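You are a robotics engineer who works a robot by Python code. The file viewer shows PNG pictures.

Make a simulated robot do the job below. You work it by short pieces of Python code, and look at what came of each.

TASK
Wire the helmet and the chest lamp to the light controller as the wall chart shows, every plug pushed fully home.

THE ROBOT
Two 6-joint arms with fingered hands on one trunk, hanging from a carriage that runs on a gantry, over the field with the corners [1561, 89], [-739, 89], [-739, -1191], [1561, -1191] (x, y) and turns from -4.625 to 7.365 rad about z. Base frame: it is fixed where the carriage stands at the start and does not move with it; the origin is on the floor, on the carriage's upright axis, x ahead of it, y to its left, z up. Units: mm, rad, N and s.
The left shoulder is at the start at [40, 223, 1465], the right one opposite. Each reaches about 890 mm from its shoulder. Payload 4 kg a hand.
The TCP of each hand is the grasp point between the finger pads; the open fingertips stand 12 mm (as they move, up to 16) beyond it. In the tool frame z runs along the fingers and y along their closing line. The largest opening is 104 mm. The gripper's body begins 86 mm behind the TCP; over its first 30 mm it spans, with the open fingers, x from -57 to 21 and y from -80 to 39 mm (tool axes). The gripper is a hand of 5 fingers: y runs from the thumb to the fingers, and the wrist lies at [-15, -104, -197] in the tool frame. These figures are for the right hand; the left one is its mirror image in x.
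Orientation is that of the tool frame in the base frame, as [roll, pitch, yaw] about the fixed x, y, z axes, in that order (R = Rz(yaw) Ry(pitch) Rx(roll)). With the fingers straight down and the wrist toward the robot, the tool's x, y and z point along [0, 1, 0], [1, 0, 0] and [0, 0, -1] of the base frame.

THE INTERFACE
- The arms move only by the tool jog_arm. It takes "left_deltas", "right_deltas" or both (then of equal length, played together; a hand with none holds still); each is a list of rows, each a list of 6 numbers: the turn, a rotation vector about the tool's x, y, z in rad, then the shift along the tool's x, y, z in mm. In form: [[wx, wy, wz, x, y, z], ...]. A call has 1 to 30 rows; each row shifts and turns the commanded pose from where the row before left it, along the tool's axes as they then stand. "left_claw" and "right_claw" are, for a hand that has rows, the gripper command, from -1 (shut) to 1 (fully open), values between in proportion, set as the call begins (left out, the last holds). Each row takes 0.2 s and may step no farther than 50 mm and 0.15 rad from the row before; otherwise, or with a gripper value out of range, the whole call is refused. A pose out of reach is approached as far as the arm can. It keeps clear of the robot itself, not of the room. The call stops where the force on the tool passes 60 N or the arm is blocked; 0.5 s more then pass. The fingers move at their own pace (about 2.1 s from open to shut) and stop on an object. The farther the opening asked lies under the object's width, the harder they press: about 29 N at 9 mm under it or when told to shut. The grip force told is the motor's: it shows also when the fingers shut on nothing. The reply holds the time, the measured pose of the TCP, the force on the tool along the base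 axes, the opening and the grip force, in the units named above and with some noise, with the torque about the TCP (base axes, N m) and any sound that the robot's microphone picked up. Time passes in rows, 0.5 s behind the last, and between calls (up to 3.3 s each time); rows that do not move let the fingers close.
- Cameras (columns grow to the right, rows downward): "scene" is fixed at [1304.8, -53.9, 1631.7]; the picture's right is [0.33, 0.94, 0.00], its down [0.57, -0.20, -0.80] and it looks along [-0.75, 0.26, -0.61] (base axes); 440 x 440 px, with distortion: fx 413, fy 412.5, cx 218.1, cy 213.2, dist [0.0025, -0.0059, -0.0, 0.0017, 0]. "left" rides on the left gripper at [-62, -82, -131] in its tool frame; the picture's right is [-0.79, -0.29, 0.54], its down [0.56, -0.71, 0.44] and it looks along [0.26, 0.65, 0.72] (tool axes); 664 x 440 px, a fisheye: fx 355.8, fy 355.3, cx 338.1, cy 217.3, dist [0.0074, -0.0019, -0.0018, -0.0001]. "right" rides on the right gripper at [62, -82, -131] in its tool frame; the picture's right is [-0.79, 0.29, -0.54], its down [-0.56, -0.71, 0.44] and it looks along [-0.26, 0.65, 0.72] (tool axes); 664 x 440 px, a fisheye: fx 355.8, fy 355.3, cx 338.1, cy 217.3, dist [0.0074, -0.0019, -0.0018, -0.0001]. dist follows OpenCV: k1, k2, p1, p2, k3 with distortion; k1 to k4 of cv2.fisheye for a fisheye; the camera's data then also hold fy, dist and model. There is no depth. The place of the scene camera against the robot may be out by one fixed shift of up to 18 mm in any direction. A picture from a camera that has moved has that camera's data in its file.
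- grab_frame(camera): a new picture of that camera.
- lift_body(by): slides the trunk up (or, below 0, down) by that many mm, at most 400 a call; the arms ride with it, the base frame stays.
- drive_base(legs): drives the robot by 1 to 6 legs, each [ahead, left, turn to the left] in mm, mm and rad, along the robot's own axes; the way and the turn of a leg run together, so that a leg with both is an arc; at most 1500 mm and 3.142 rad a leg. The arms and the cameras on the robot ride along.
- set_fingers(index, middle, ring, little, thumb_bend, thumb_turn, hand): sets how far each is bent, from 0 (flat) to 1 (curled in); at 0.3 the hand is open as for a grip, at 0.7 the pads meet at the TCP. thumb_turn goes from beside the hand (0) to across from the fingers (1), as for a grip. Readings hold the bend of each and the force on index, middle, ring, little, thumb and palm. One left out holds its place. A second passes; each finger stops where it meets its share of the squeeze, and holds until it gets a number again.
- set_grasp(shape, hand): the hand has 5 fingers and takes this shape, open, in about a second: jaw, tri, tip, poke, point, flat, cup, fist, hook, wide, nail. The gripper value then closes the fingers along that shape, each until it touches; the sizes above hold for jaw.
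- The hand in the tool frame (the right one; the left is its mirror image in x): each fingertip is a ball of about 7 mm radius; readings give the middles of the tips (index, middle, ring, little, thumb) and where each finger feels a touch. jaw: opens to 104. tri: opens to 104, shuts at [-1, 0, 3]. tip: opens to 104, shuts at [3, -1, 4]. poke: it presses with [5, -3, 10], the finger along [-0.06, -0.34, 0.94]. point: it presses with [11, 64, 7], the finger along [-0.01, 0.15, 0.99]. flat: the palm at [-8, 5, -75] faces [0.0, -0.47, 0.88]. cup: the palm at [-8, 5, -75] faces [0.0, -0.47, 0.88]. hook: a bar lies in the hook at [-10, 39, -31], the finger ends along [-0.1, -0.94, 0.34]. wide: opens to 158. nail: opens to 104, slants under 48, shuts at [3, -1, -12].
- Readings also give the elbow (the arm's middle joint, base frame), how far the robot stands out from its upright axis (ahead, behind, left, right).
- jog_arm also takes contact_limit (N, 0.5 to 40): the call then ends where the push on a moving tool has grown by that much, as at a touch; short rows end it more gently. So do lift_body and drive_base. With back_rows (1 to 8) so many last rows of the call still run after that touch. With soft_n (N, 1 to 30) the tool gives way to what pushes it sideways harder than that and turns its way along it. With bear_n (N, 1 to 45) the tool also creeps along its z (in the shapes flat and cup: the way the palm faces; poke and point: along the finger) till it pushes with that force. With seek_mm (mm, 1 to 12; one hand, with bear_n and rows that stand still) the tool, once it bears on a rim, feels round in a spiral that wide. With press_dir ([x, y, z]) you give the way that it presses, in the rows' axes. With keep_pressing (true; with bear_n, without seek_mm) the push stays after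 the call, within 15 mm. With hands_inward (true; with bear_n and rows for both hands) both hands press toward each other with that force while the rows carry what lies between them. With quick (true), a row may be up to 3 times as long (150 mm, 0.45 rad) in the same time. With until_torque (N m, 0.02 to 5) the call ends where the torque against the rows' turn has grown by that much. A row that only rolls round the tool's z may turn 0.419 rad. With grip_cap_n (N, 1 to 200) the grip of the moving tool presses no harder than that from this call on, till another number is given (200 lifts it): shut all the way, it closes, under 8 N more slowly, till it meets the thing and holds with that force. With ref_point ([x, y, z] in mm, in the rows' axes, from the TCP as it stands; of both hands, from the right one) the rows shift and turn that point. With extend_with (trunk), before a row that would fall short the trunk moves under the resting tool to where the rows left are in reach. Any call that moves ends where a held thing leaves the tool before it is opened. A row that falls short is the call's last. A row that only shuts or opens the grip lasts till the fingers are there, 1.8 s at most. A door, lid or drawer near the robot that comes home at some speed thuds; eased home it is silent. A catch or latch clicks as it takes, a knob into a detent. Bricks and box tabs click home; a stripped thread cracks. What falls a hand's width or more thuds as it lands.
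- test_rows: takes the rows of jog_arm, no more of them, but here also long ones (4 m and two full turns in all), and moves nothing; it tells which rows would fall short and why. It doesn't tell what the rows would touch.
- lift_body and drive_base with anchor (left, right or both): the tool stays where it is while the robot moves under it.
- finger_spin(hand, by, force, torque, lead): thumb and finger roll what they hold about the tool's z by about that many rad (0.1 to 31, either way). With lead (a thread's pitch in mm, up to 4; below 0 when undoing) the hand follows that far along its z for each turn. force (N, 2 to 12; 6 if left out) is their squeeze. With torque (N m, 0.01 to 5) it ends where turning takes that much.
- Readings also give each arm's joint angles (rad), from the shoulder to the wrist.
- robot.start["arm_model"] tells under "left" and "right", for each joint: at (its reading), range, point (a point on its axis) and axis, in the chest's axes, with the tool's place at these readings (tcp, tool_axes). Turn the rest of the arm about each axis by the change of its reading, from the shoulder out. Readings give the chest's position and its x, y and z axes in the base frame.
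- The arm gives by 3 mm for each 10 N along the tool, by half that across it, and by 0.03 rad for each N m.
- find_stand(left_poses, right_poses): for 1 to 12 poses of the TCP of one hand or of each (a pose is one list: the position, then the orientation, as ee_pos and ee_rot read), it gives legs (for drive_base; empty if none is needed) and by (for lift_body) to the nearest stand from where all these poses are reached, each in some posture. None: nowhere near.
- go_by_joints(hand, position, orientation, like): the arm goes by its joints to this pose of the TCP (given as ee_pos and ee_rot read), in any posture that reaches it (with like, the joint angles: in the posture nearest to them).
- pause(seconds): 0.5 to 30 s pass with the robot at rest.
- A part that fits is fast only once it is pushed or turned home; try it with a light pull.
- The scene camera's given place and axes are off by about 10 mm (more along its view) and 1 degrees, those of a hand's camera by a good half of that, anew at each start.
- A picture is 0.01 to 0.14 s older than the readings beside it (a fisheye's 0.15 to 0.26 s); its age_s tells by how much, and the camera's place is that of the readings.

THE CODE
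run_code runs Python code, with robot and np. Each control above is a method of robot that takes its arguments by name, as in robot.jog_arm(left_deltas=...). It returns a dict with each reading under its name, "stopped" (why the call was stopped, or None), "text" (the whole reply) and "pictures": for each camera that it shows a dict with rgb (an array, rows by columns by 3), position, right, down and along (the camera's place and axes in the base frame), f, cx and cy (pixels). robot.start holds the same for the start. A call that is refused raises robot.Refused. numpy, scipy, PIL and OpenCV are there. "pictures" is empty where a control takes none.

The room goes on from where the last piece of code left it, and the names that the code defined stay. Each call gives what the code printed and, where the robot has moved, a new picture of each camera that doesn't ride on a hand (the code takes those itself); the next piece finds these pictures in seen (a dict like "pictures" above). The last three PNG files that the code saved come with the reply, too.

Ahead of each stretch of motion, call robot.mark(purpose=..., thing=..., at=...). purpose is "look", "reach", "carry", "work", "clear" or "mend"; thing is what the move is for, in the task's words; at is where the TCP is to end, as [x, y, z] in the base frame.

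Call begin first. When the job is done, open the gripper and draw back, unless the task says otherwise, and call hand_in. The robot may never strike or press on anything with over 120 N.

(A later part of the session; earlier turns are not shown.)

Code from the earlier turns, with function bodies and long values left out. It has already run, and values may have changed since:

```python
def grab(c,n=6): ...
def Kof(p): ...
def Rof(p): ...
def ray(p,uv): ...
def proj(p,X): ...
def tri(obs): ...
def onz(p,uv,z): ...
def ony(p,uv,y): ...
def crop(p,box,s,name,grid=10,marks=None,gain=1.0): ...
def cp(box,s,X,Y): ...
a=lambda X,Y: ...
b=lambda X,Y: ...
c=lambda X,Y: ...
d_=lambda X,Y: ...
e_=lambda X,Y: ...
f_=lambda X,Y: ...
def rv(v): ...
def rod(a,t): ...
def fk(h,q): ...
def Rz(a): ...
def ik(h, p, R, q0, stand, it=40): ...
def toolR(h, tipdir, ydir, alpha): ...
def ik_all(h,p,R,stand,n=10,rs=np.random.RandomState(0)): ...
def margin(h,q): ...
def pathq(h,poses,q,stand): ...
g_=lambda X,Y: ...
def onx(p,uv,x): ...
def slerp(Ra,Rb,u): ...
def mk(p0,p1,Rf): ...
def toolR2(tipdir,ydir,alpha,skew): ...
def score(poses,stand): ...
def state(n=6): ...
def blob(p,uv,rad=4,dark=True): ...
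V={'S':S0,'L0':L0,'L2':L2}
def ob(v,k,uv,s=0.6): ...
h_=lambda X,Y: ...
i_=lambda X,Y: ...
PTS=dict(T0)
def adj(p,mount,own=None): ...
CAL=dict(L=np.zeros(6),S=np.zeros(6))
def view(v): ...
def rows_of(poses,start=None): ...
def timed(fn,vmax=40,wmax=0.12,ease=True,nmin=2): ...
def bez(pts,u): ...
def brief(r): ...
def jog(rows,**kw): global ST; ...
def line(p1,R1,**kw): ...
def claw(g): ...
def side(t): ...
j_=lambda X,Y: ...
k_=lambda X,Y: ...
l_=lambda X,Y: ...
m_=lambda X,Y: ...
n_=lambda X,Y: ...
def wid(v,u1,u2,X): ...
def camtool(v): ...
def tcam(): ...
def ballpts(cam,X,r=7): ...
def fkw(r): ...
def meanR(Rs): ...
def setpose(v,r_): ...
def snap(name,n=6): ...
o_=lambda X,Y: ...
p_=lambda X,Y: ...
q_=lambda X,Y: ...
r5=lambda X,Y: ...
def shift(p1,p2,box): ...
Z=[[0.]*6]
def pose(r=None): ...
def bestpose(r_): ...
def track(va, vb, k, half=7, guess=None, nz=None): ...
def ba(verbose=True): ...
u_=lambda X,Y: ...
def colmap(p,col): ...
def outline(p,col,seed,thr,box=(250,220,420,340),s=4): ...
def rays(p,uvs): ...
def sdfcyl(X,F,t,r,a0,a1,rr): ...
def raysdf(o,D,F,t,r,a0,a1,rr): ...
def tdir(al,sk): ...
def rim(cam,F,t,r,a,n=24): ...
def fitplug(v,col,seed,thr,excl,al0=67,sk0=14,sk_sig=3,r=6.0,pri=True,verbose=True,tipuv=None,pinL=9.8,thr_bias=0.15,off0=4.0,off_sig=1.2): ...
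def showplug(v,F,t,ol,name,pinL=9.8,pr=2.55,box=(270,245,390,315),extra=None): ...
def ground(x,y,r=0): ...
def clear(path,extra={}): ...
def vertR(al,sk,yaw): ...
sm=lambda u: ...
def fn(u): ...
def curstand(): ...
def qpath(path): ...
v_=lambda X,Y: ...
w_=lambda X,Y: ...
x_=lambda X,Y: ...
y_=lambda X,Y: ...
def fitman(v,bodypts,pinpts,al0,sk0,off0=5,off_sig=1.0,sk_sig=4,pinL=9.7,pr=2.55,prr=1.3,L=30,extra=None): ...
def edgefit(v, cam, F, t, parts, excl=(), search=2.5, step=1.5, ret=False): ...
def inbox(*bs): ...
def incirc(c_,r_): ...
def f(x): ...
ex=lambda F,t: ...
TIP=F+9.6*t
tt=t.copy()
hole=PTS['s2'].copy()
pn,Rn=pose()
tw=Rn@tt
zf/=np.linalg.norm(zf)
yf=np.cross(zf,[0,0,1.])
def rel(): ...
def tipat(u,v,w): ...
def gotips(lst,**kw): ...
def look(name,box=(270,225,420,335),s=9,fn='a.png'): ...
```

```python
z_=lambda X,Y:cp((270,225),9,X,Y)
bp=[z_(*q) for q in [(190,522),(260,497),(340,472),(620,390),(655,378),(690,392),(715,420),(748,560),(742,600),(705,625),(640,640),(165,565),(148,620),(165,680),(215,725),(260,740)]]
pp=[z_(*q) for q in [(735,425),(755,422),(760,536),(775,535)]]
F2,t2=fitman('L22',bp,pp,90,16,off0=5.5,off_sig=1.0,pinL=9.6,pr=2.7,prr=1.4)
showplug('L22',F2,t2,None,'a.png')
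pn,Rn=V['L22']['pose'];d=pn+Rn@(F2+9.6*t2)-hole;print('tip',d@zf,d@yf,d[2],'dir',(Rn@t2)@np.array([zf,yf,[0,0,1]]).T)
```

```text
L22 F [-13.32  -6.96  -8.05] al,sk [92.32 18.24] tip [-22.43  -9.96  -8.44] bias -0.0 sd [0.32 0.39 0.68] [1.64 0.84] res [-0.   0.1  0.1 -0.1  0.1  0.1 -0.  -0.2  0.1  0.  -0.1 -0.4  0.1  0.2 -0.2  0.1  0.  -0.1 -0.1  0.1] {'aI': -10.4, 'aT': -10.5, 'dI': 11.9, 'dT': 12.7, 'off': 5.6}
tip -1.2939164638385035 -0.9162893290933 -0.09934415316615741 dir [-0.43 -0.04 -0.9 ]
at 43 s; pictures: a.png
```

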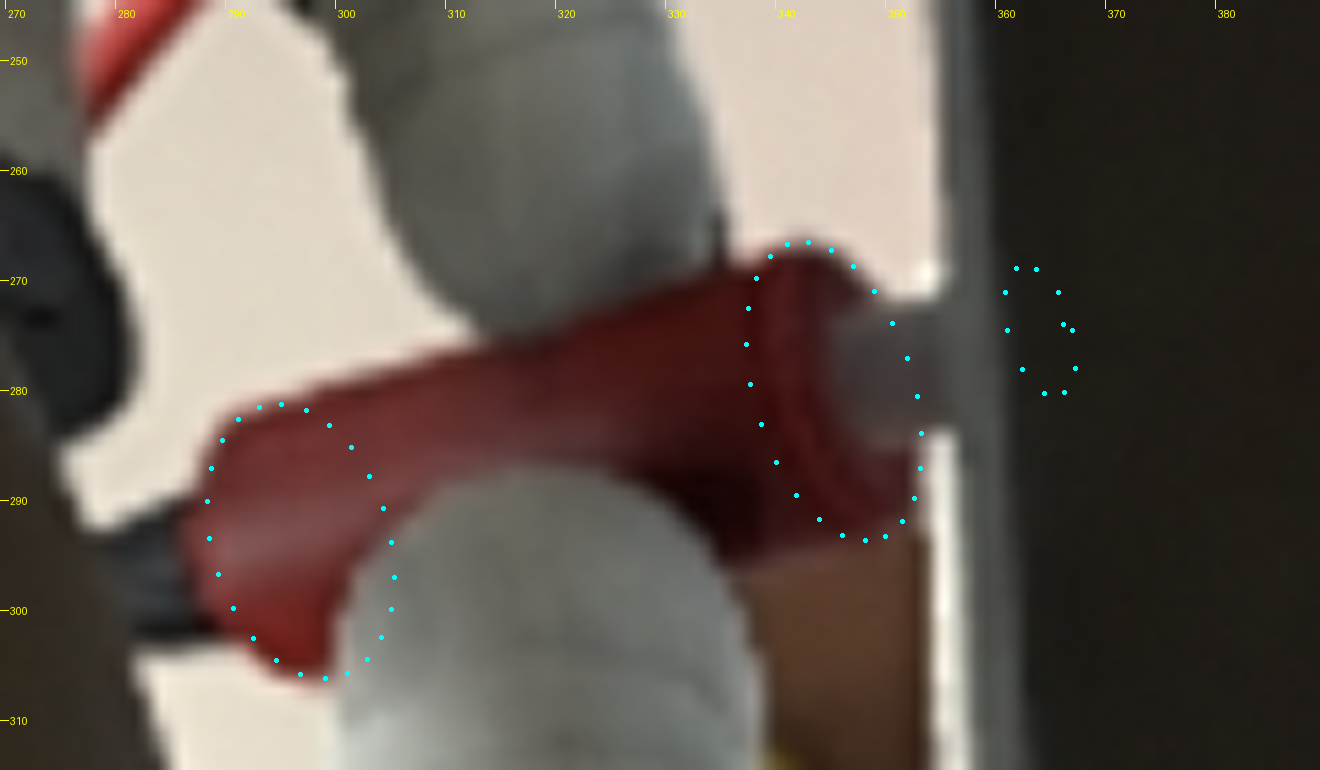

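```python
r0=rel()
gotips([r0+np.array([-1.5,0,0.2]),r0+np.array([-3.2,-0.1,0.4]),r0+np.array([-4.8,-0.2,0.5])])
print(rel());look('L23')
```

```text
{'stopped': None, 'time_s': 43.6, 'left_ee_pos': [581.0, 250.3, 889.1], 'left_ee_rot': [2.573, -1.081, 1.908], 'left_wrist_force': [0.2, 1.0, -0.7], 'left_wrist_torque': [0.0, 0.0, -0.02], 'left_finger_gap': 6.0, 'left_finger_force': 2.9, 'left_finger forces': [2.3, 0.0, 0.1, 0.0, 2.9, 0.0], 'left_joint angles': [-0.075, 0.447, 0.0, 1.401, 2.047, -0.681, -2.838], 'chest position': [716.7, -329.4, 1422.9]} tips [-6.8, 7.0, -11.7] [-1.1, -14.2, -13.0]
EXTRA ['left_mean force: [-0.2, 0.81, -0.23]', 'left_touch: [[-3.8, 1.9, -8.7], -, -, -, [-3.3, -9.4, -7.2]]', 'right_mean force: [0.16, -0.2, 0.0]', "left joints allow a turn about the tool's z of: [1.571, -0.698]"]
[-9.42  0.23 -0.79]
at 44 s; pictures: scene, a.png
```

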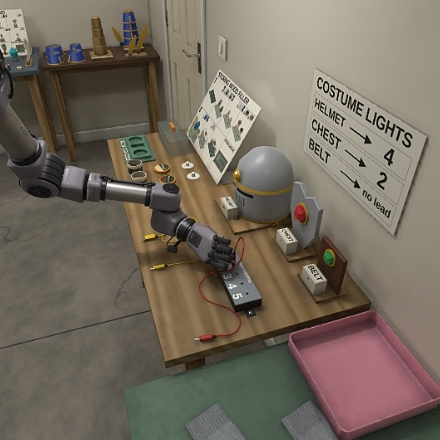

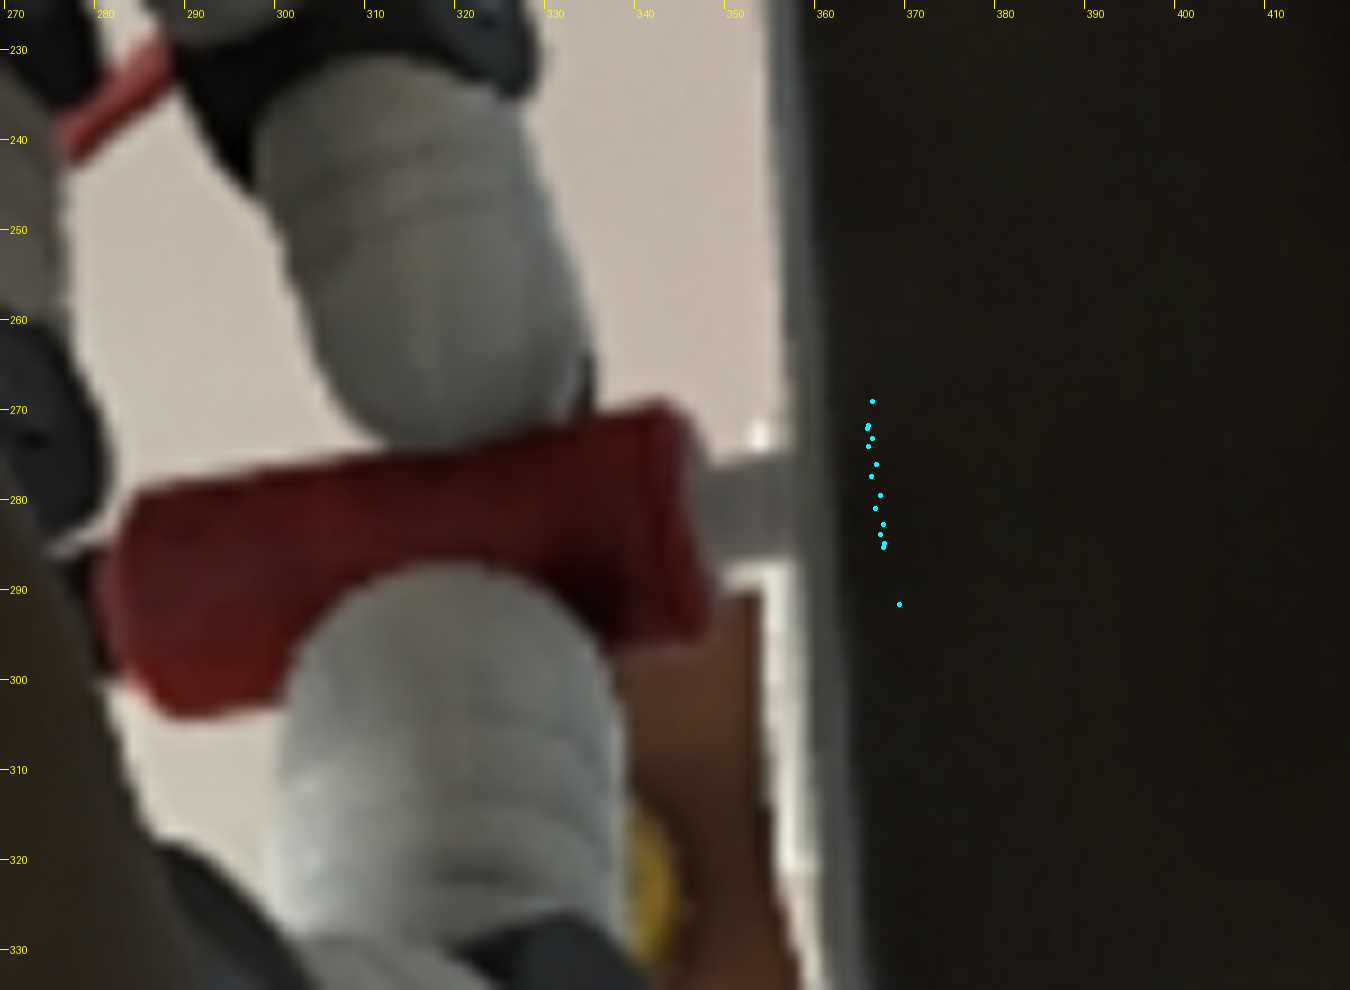

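```python
bp=[z_(*q) for q in [(140,488),(230,473),(330,458),(610,408),(660,398),(685,410),(722,612),(708,640),(670,650),(630,655),(122,520),(97,580),(110,650),(140,700),(185,720),(250,711)]]
pp=[z_(*q) for q in [(720,464),(770,453),(735,568),(785,560)]]
F2,t2=fitman('L23',bp,pp,75,17,off0=5.5,off_sig=1.0,pinL=9.6,pr=2.7,prr=1.4)
pn,Rn=V['L23']['pose'];d=pn+Rn@(F2+9.6*t2)-hole;print('tip',d@zf,d@yf,d[2],'dir',(Rn@t2)@np.array([zf,yf,[0,0,1]]).T)
print(clear([pose()]), 'cam centre',view('L23')['position'])
S23=grab('scene',10);crop(S23,(160,215,280,300),10,'c.png',gain=1.5)
crop(V['L23'],(0,0,664,440),2,'b.png',grid=50,gain=1.3)
```

```text
L23 F [-11.71  -6.12  -4.89] al,sk [77.86 18.21] tip [-20.63  -9.06  -2.87] bias -0.01 sd [0.34 0.43 0.84] [2.98 1.3 ] res [ 0.1  0.1  0.   0.1  0.2  0.1 -0.2  0.   0.1  0.  -0.5  0.1  0.  -0.   0.1  0.1 -0.3 -0.1 -0.1 -0.1] {'aI': -10.0, 'aT': -9.1, 'dI': 11.9, 'dT': 12.7, 'off': 5.6}
tip -1.3416425016383362 -0.6502488122954395 -0.5617534497845327 dir [-0.19 -0.04 -0.98]
{'cam': (np.float64(4.7), 0), 'thumbIP': (np.float64(7.2), 0), 'thumbB': (np.float64(45.7), 0), 'idxPIP': (np.float64(23.6), 0), 'idxDIP': (np.float64(16.2), 0), 'ring': (np.float64(58.2), 0), 'little': (np.float64(76.2), 0), 'littleM': (np.float64(91.1), 0), 'wrist': (np.float64(56.0), 0), 'cuff': (np.float64(60.5), 0)} cam centre [477.22 122.93 861.87]
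at 44 s; pictures: c.png, b.png
```

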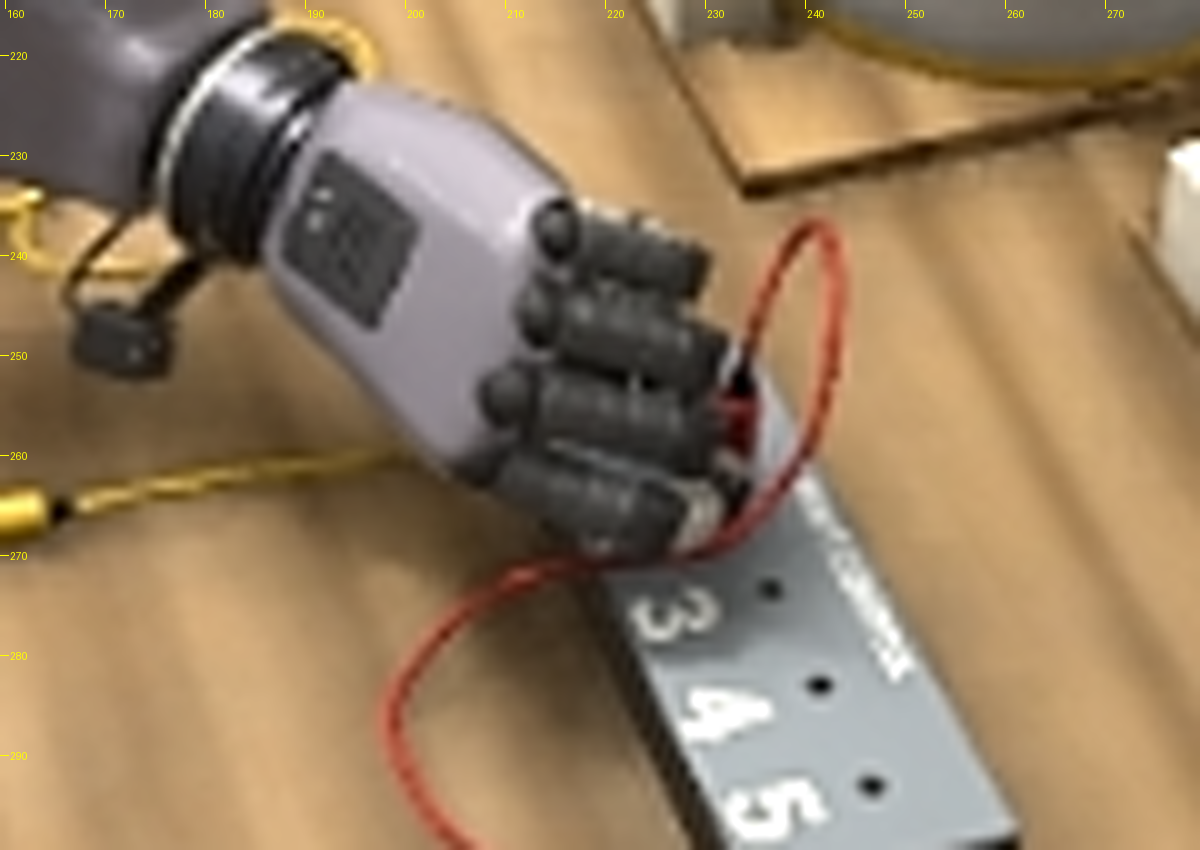

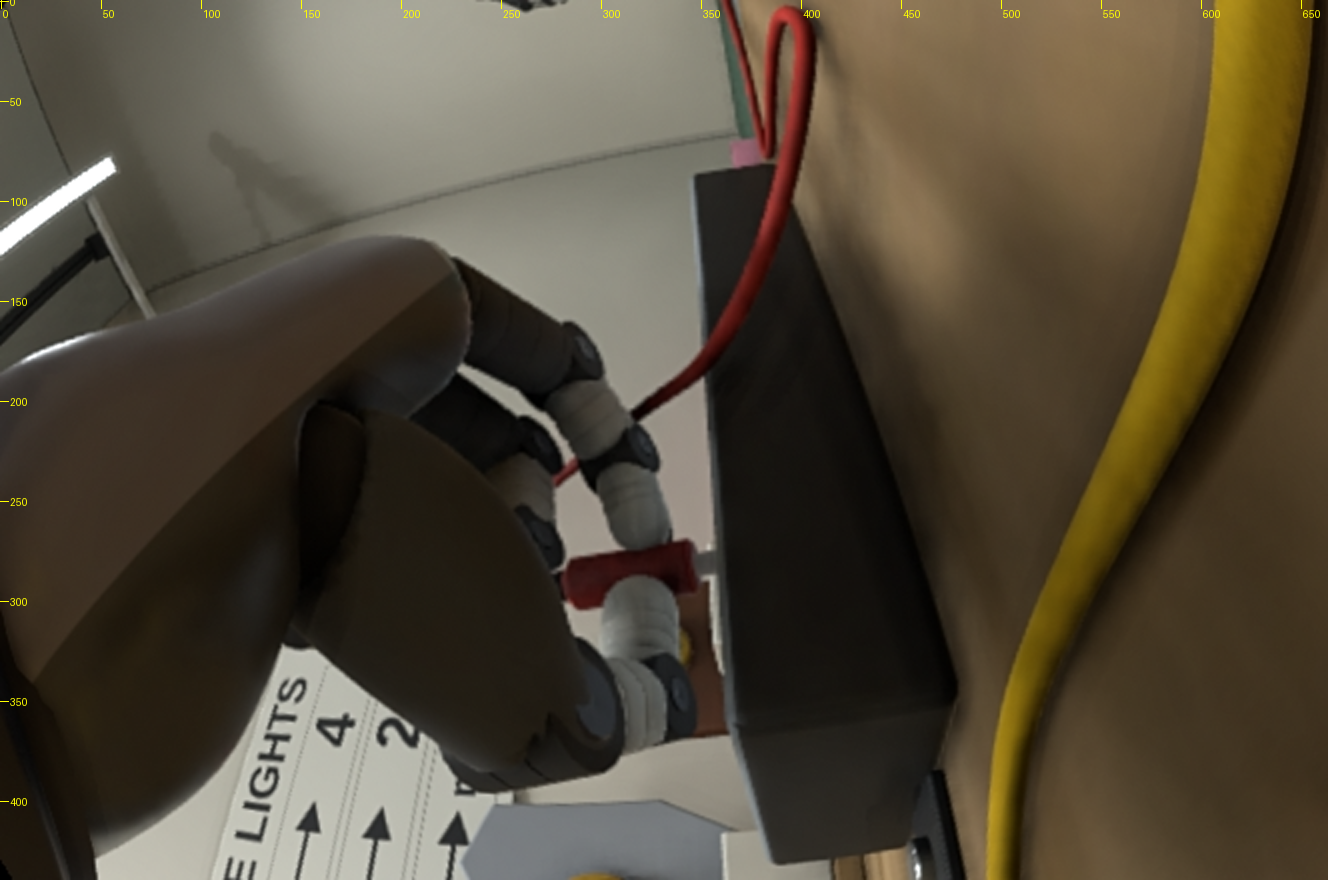

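```python
PV=F2-9.6*t2
pn,Rn=pose();P0=pn+Rn@PV;print((P0-hole)@np.array([zf,yf,[0,0,1]]).T)
def pivpath(lst):
    out=[]
    for du,dv,dw,ang in lst:
        R=rv(yf*np.radians(-ang))@Rn;out.append((P0+du*zf+dv*yf+np.array([0,0,dw])-R@PV,R))
    return out
pa=pivpath([(-1.2,0,-0.3,.4),(-2.1,0,-1.1,.8),(-2.5,0,-2.3,1.2),(-2.6,0,-3.6,1.6),(-2.6,0,-5,2)])
print(clear(pa)['cam'])
jog(rows_of(pa)+Z*2)
pn,Rn=pose();print((pn+Rn@PV-hole)@np.array([zf,yf,[0,0,1]]).T);look('L24')
```

```text
[ 2.38  0.05 18.26]
(np.float64(5.4), 4)
{'stopped': None, 'time_s': 45.5, 'left_ee_pos': [579.5, 248.8, 882.6], 'left_ee_rot': [2.609, -1.058, 1.873], 'left_wrist_force': [0.1, 0.0, 2.4], 'left_wrist_torque': [-0.02, -0.02, 0.04], 'left_finger_gap': 4.7, 'left_finger_force': 6.5, 'left_finger forces': [6.1, 0.0, 0.0, 0.0, 5.3, 0.0], 'left_joint angles': [-0.075, 0.442, 0.0, 1.4, 2.004, -0.681, -2.793], 'chest position': [716.7, -329.4, 1422.9]} tips [-6.8, 7.0, -11.7] [0.3, -13.3, -13.2]
EXTRA ['left_mean force: [0.19, -0.08, 2.13]', 'left_touch: [[-4.7, 3.1, -7.2], -, -, -, [-2.7, -8.3, -6.8]]', 'right_mean force: [0.1, 0.1, 0.18]', "left joints allow a turn about the tool's z of: [1.571, -0.698]"]
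[ 0.17 -0.69 11.87]
at 45 s; pictures: scene, a.png
```

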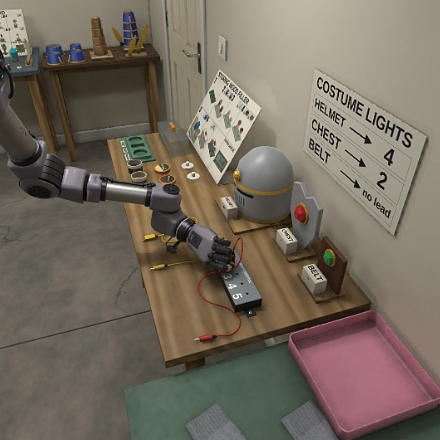

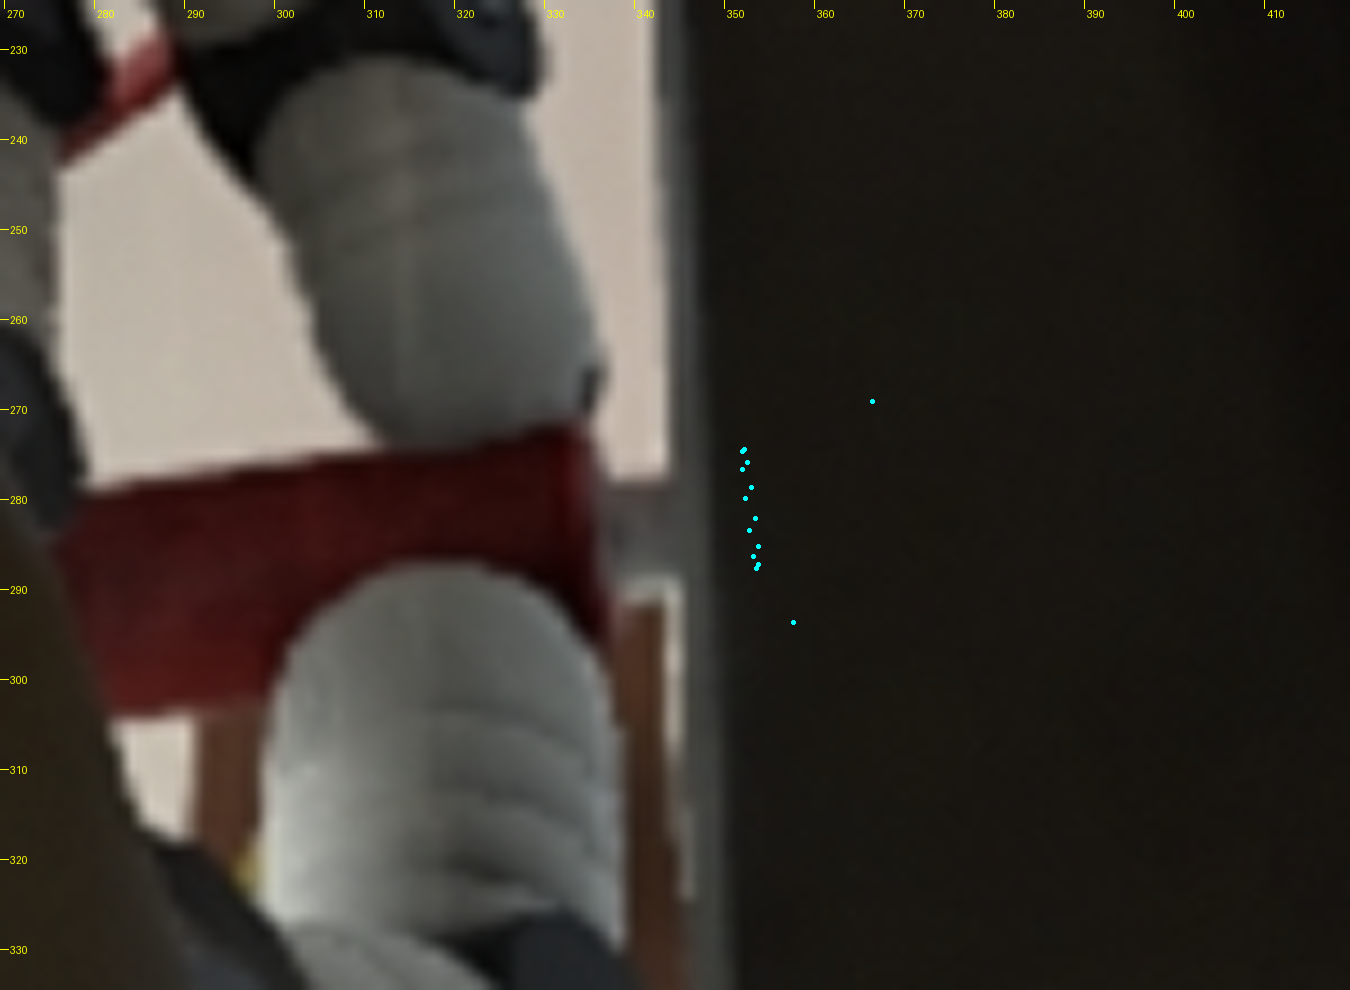

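```python
pn,Rn=pose();P0=pn+Rn@PV
pa=pivpath([(0,0.2,0,0),(0,0.3,0,0),(-.1,0.3,-1,0),(-.1,0.3,-2,0),(-.1,0.3,-3,0),(-.1,0.3,-4,0)])
jog(rows_of(pa)+Z*2,grip_cap_n=18)
pn,Rn=pose();print((pn+Rn@PV-hole)@np.array([zf,yf,[0,0,1]]).T);look('L25')
```

```text
{'stopped': None, 'time_s': 47.3, 'left_ee_pos': [580.6, 249.3, 880.8], 'left_ee_rot': [2.61, -1.06, 1.871], 'left_wrist_force': [0.4, -0.4, 3.5], 'left_wrist_torque': [-0.03, 0.03, 0.02], 'left_finger_gap': 2.4, 'left_finger_force': 18.2, 'left_finger forces': [16.9, 0.0, 0.1, 0.0, 16.1, 0.1], 'left_joint angles': [-0.07, 0.438, 0.0, 1.389, 2.007, -0.684, -2.803], 'chest position': [716.7, -329.2, 1422.9]} tips [-5.5, 6.7, -11.0] [2.1, -12.1, -13.5]
EXTRA ['left_mean force: [-0.36, 1.32, 4.16]', 'left_touch: [[-1.8, 3.1, -6.2], -, -, -, [-1.9, -7.9, -5.8]]', 'right_mean force: [0.09, 0.12, 0.28]', "left joints allow a turn about the tool's z of: [1.571, -0.698]"]
[ 1.13 -0.06 10.06]
at 47 s; pictures: scene, a.png
```

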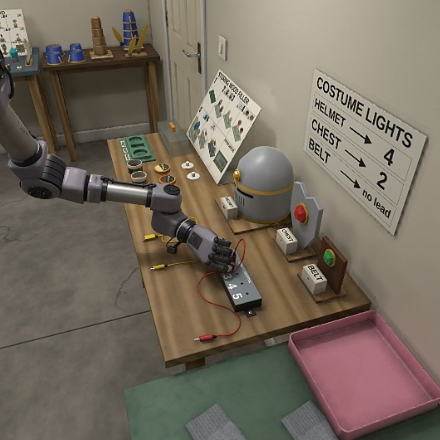

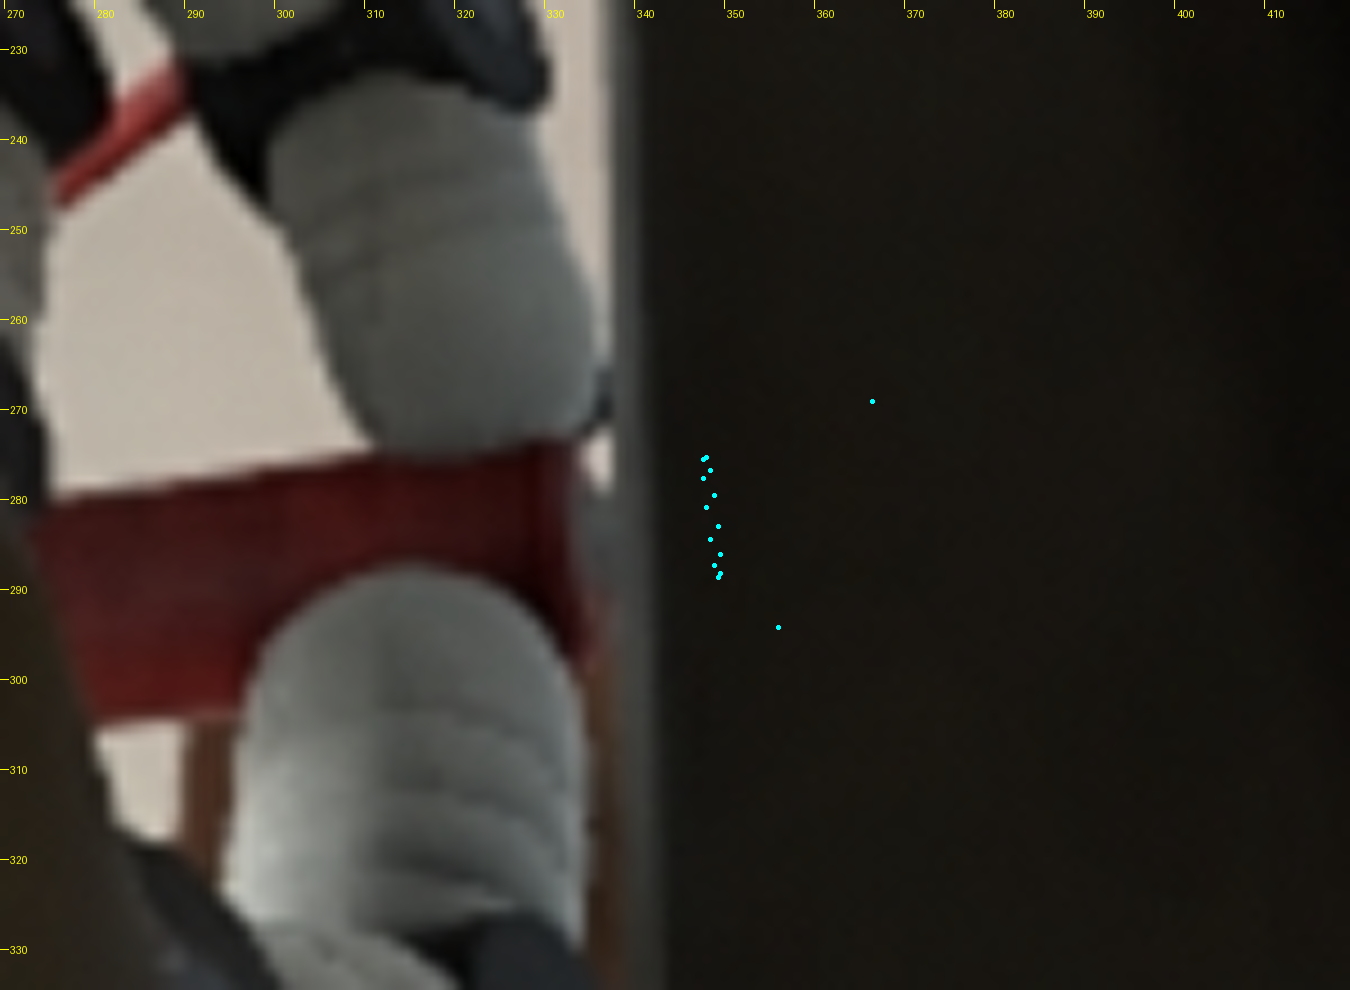

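```python
cam=view('L25')
bp=[z_(*q) for q in [(60,497),(200,478),(340,455),(540,438),(105,727),(170,721),(235,715)]]
m=np.concatenate([rim(cam,hole,np.array([1e-4,0,1.]),6,h) for h in (7,20,35)])
crop(V['L25'],(260,250,370,320),12,'a.png',gain=2.4,marks=m)
m=np.concatenate([rim(view('L24'),hole,np.array([1e-4,0,1.]),6,h) for h in (7,20,35)])
crop(V['L24'],(260,250,370,320),12,'b.png',gain=2.4,marks=m)
S25=grab('scene',10);Sv=adj(S25,CAL['S'])
crop(S25,(212,230,252,280),24,'c.png',gain=1.5,grid=5,marks=proj(Sv,[hole+np.array([0,0,h]) for h in (0,7,37,45,60)]))
```

```text
at 47 s; pictures: a.png, b.png, c.png
```

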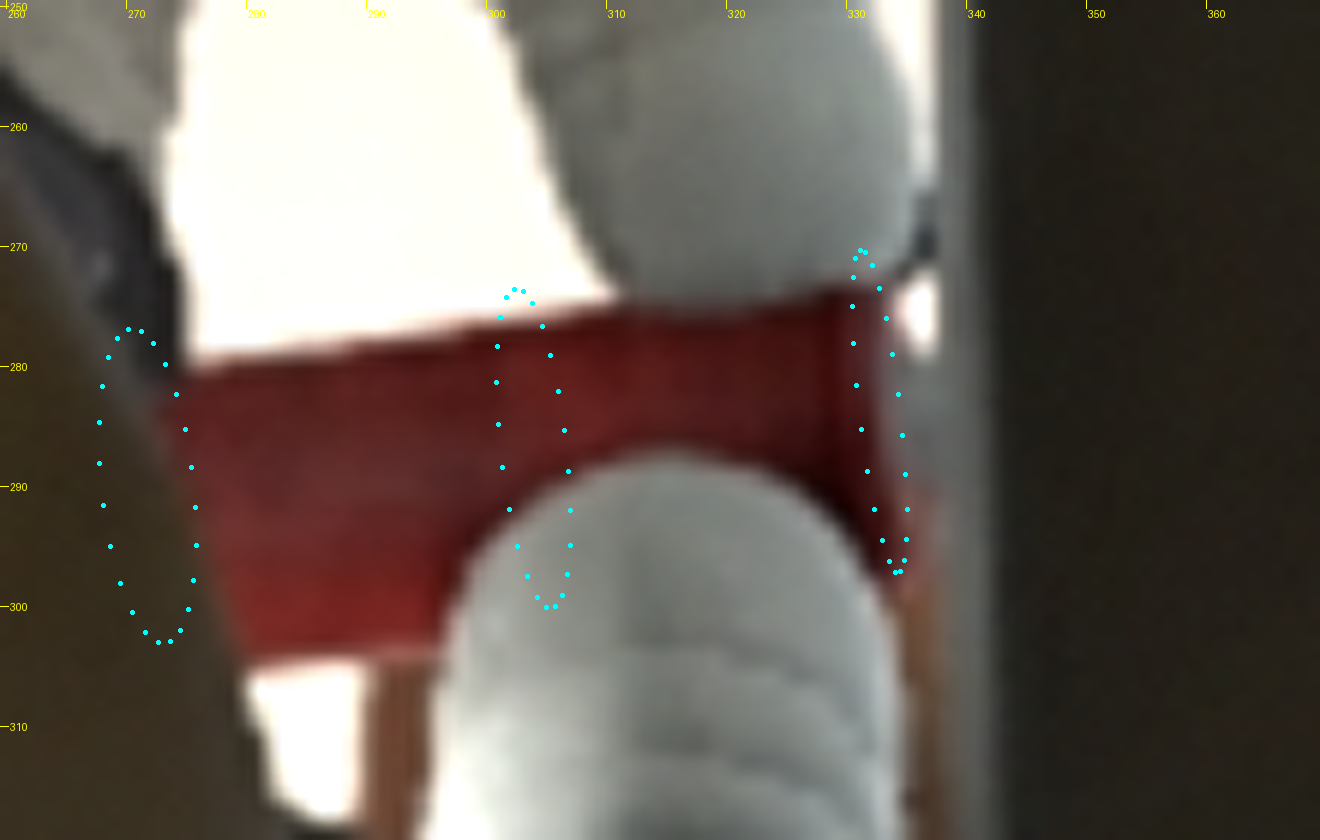

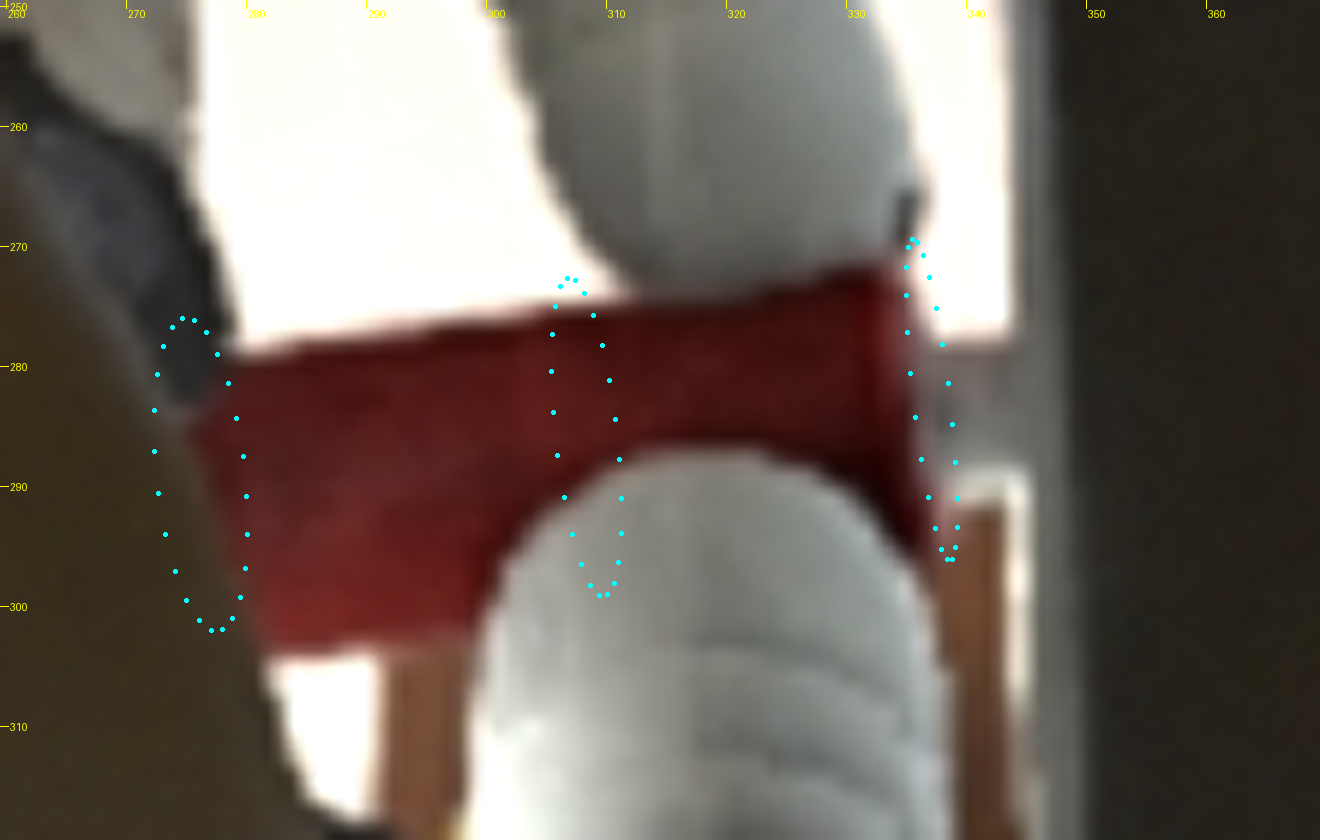

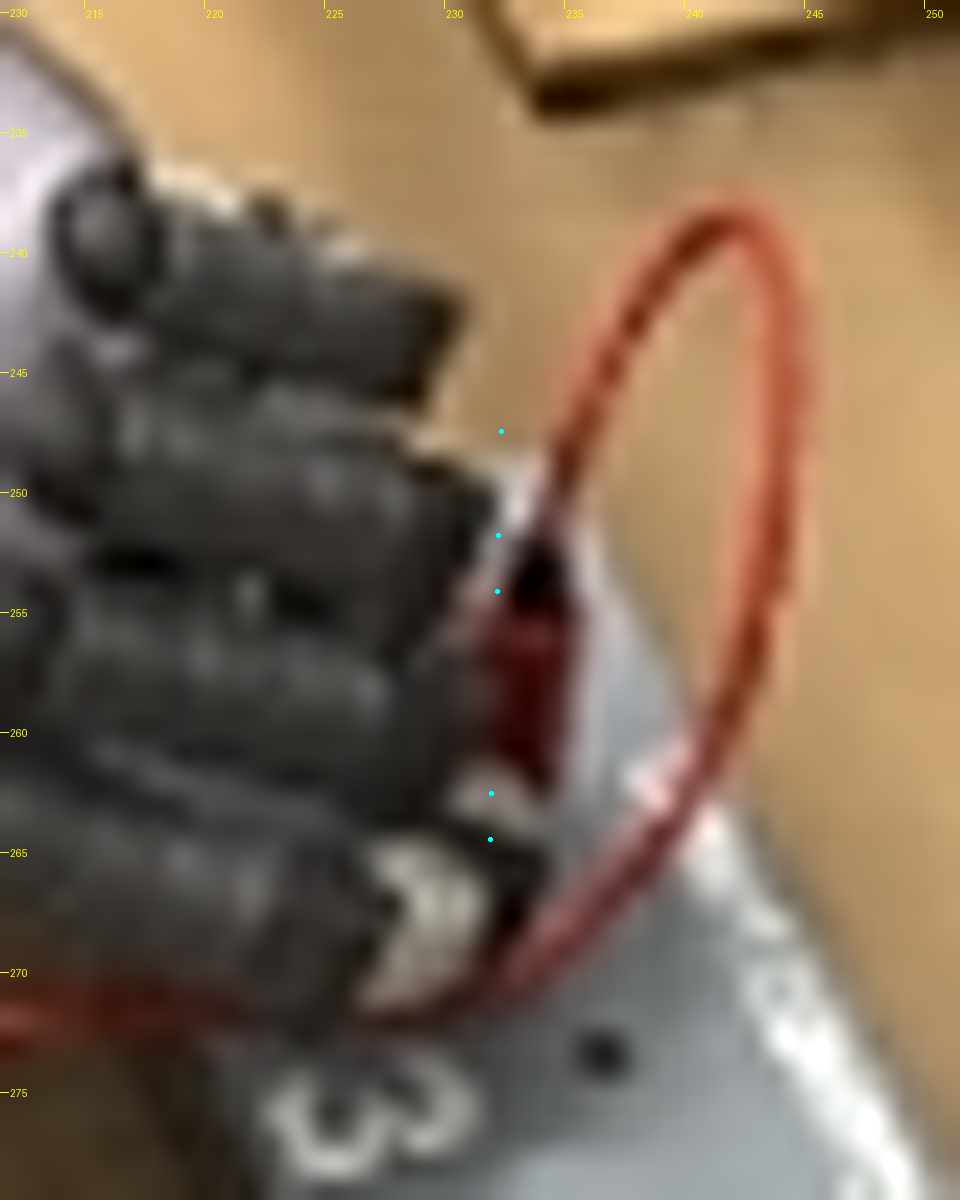

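```python
pn,Rn=pose();P0=pn+Rn@PV
pa=pivpath([(-0.3,0,-0.5,0),(-.5,0,-1.5,0),(-.6,0,-2.5,0),(-.6,0,-3.5,0),(-.6,0,-4.5,0)])
jog(rows_of(pa)+Z*2,grip_cap_n=200)
pn,Rn=pose();print((pn+Rn@PV-hole)@np.array([zf,yf,[0,0,1]]).T);look('L26')
S26=grab('scene',10);Sv=adj(S26,CAL['S'])
crop(S26,(212,230,252,280),24,'c.png',gain=1.5,grid=5,marks=proj(Sv,[hole+np.array([0,0,h]) for h in (0,7,37,45,60)]))
```

```text
{'stopped': None, 'time_s': 48.8, 'left_ee_pos': [580.8, 249.2, 877.1], 'left_ee_rot': [2.599, -1.06, 1.881], 'left_wrist_force': [2.5, 0.9, 6.1], 'left_wrist_torque': [-0.02, -0.02, -0.01], 'left_finger_gap': 0.0, 'left_finger_force': 29.1, 'left_finger forces': [27.8, 0.0, 0.0, 0.0, 28.1, 0.1], 'left_joint angles': [-0.063, 0.433, 0.0, 1.367, 2.025, -0.695, -2.827], 'chest position': [716.8, -329.0, 1422.9]} tips [-6.2, 7.4, -9.5] [5.4, -10.5, -13.1]
EXTRA ['left_mean force: [1.69, 0.75, 7.53]', 'left_touch: [[-3.1, 2.9, -6.3], -, -, -, [1.9, -5.4, -6.7]]', 'right_mean force: [-0.48, 0.06, -0.19]', "left joints allow a turn about the tool's z of: [1.571, -0.698]"]
[1.21 0.77 6.5 ]
at 49 s; pictures: scene, a.png, c.png
```

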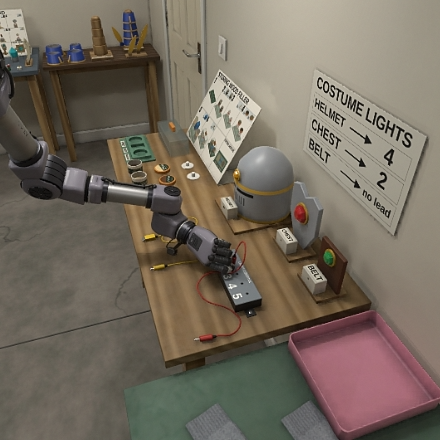

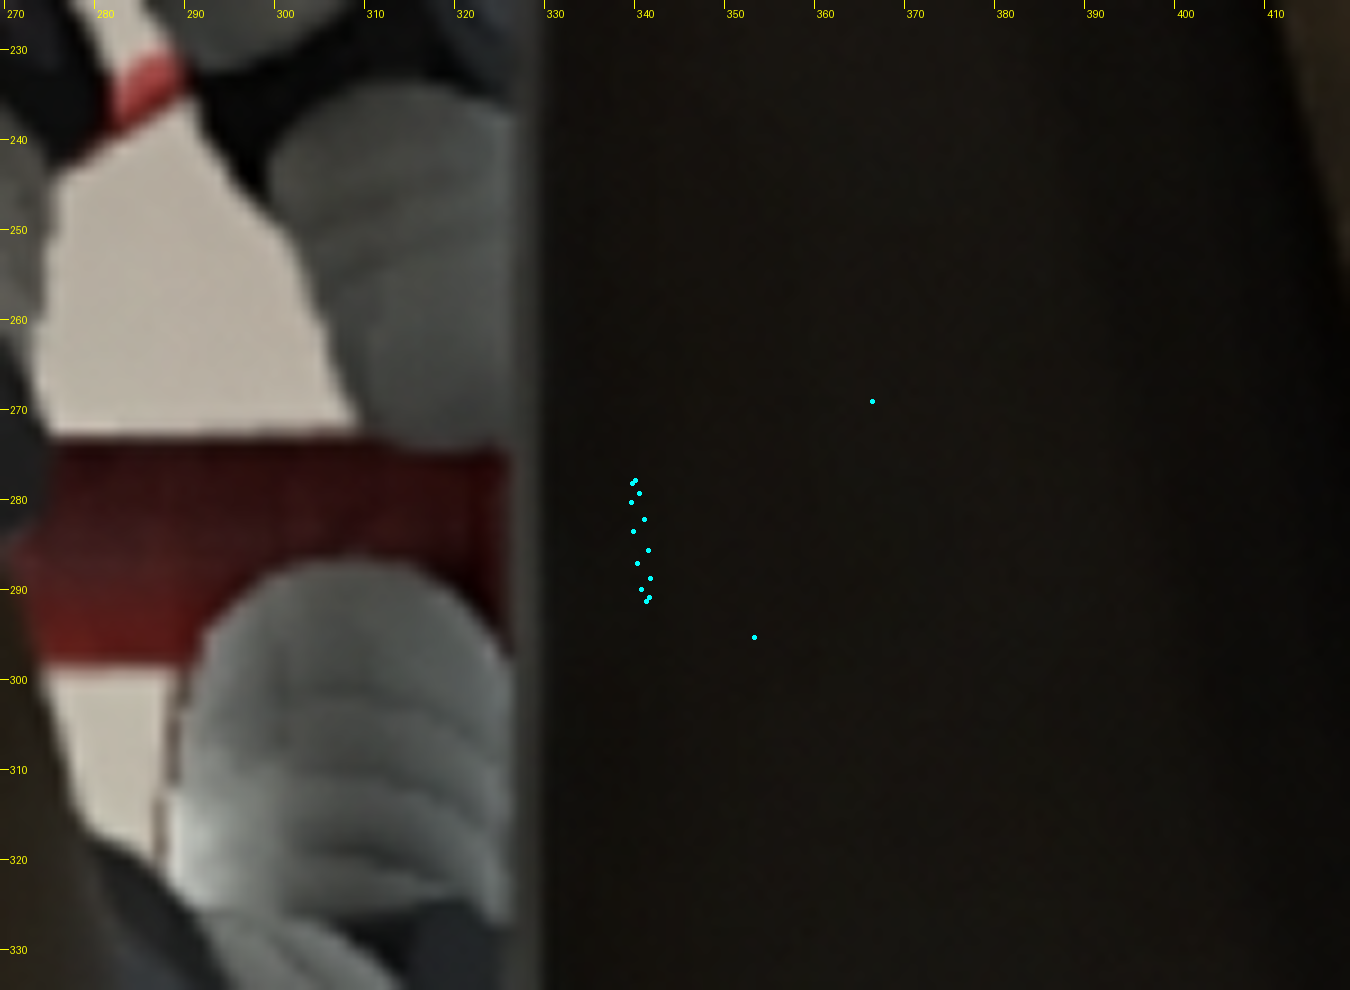

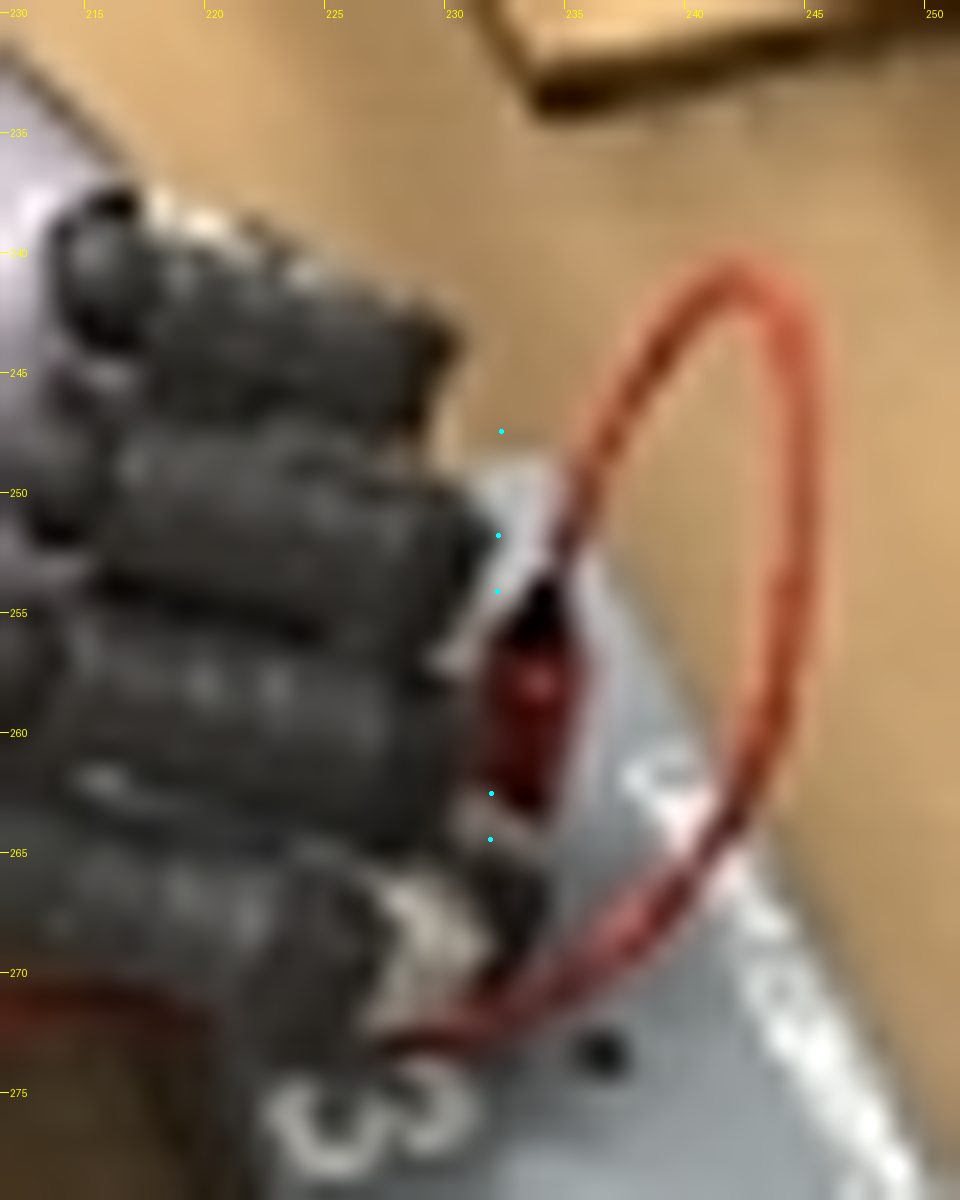

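```python
pn,Rn=pose();P0=pn+Rn@PV
pa=pivpath([(-0.3,-0.2,1.5,0),(-.6,-0.4,3,0)])
jog(rows_of(pa)+Z*3,grip_cap_n=6)
pn,Rn=pose();print((pn+Rn@PV-hole)@np.array([zf,yf,[0,0,1]]).T);snap('L27')
m=np.concatenate([rim(view('L27'),hole,np.array([1e-4,0,1.]),6,h) for h in (0,7,37)])
crop(V['L27'],(260,250,370,320),12,'a.png',gain=2.4,marks=m)
S27=grab('scene',10);Sv=adj(S27,CAL['S'])
crop(S27,(212,230,252,280),24,'c.png',gain=1.5,grid=5,marks=proj(Sv,[hole+np.array([0,0,h]) for h in (0,7,37,45,60)]))
```

```text
{'stopped': None, 'time_s': 50.2, 'left_ee_pos': [580.9, 249.1, 878.5], 'left_ee_rot': [2.601, -1.058, 1.879], 'left_wrist_force': [1.7, 0.5, 4.6], 'left_wrist_torque': [-0.07, -0.01, 0.0], 'left_finger_gap': 0.0, 'left_finger_force': 6.7, 'left_finger forces': [10.4, 0.1, 0.0, 0.0, 9.1, 0.0], 'left_joint angles': [-0.066, 0.438, 0.0, 1.374, 2.023, -0.693, -2.82], 'chest position': [716.8, -329.2, 1422.9]} tips [-6.2, 7.4, -9.5] [2.8, -11.5, -13.0]
EXTRA ['left_mean force: [2.36, 0.51, 3.9]', 'left_touch: [[-3.9, 3.4, -7.8], -, -, -, [1.3, -5.9, -8.1]]', 'right_mean force: [0.14, -0.29, -0.03]', "left joints allow a turn about the tool's z of: [1.571, -0.698]"]
[0.81 0.08 7.88]
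at 50 s; pictures: scene, a.png, c.png
```

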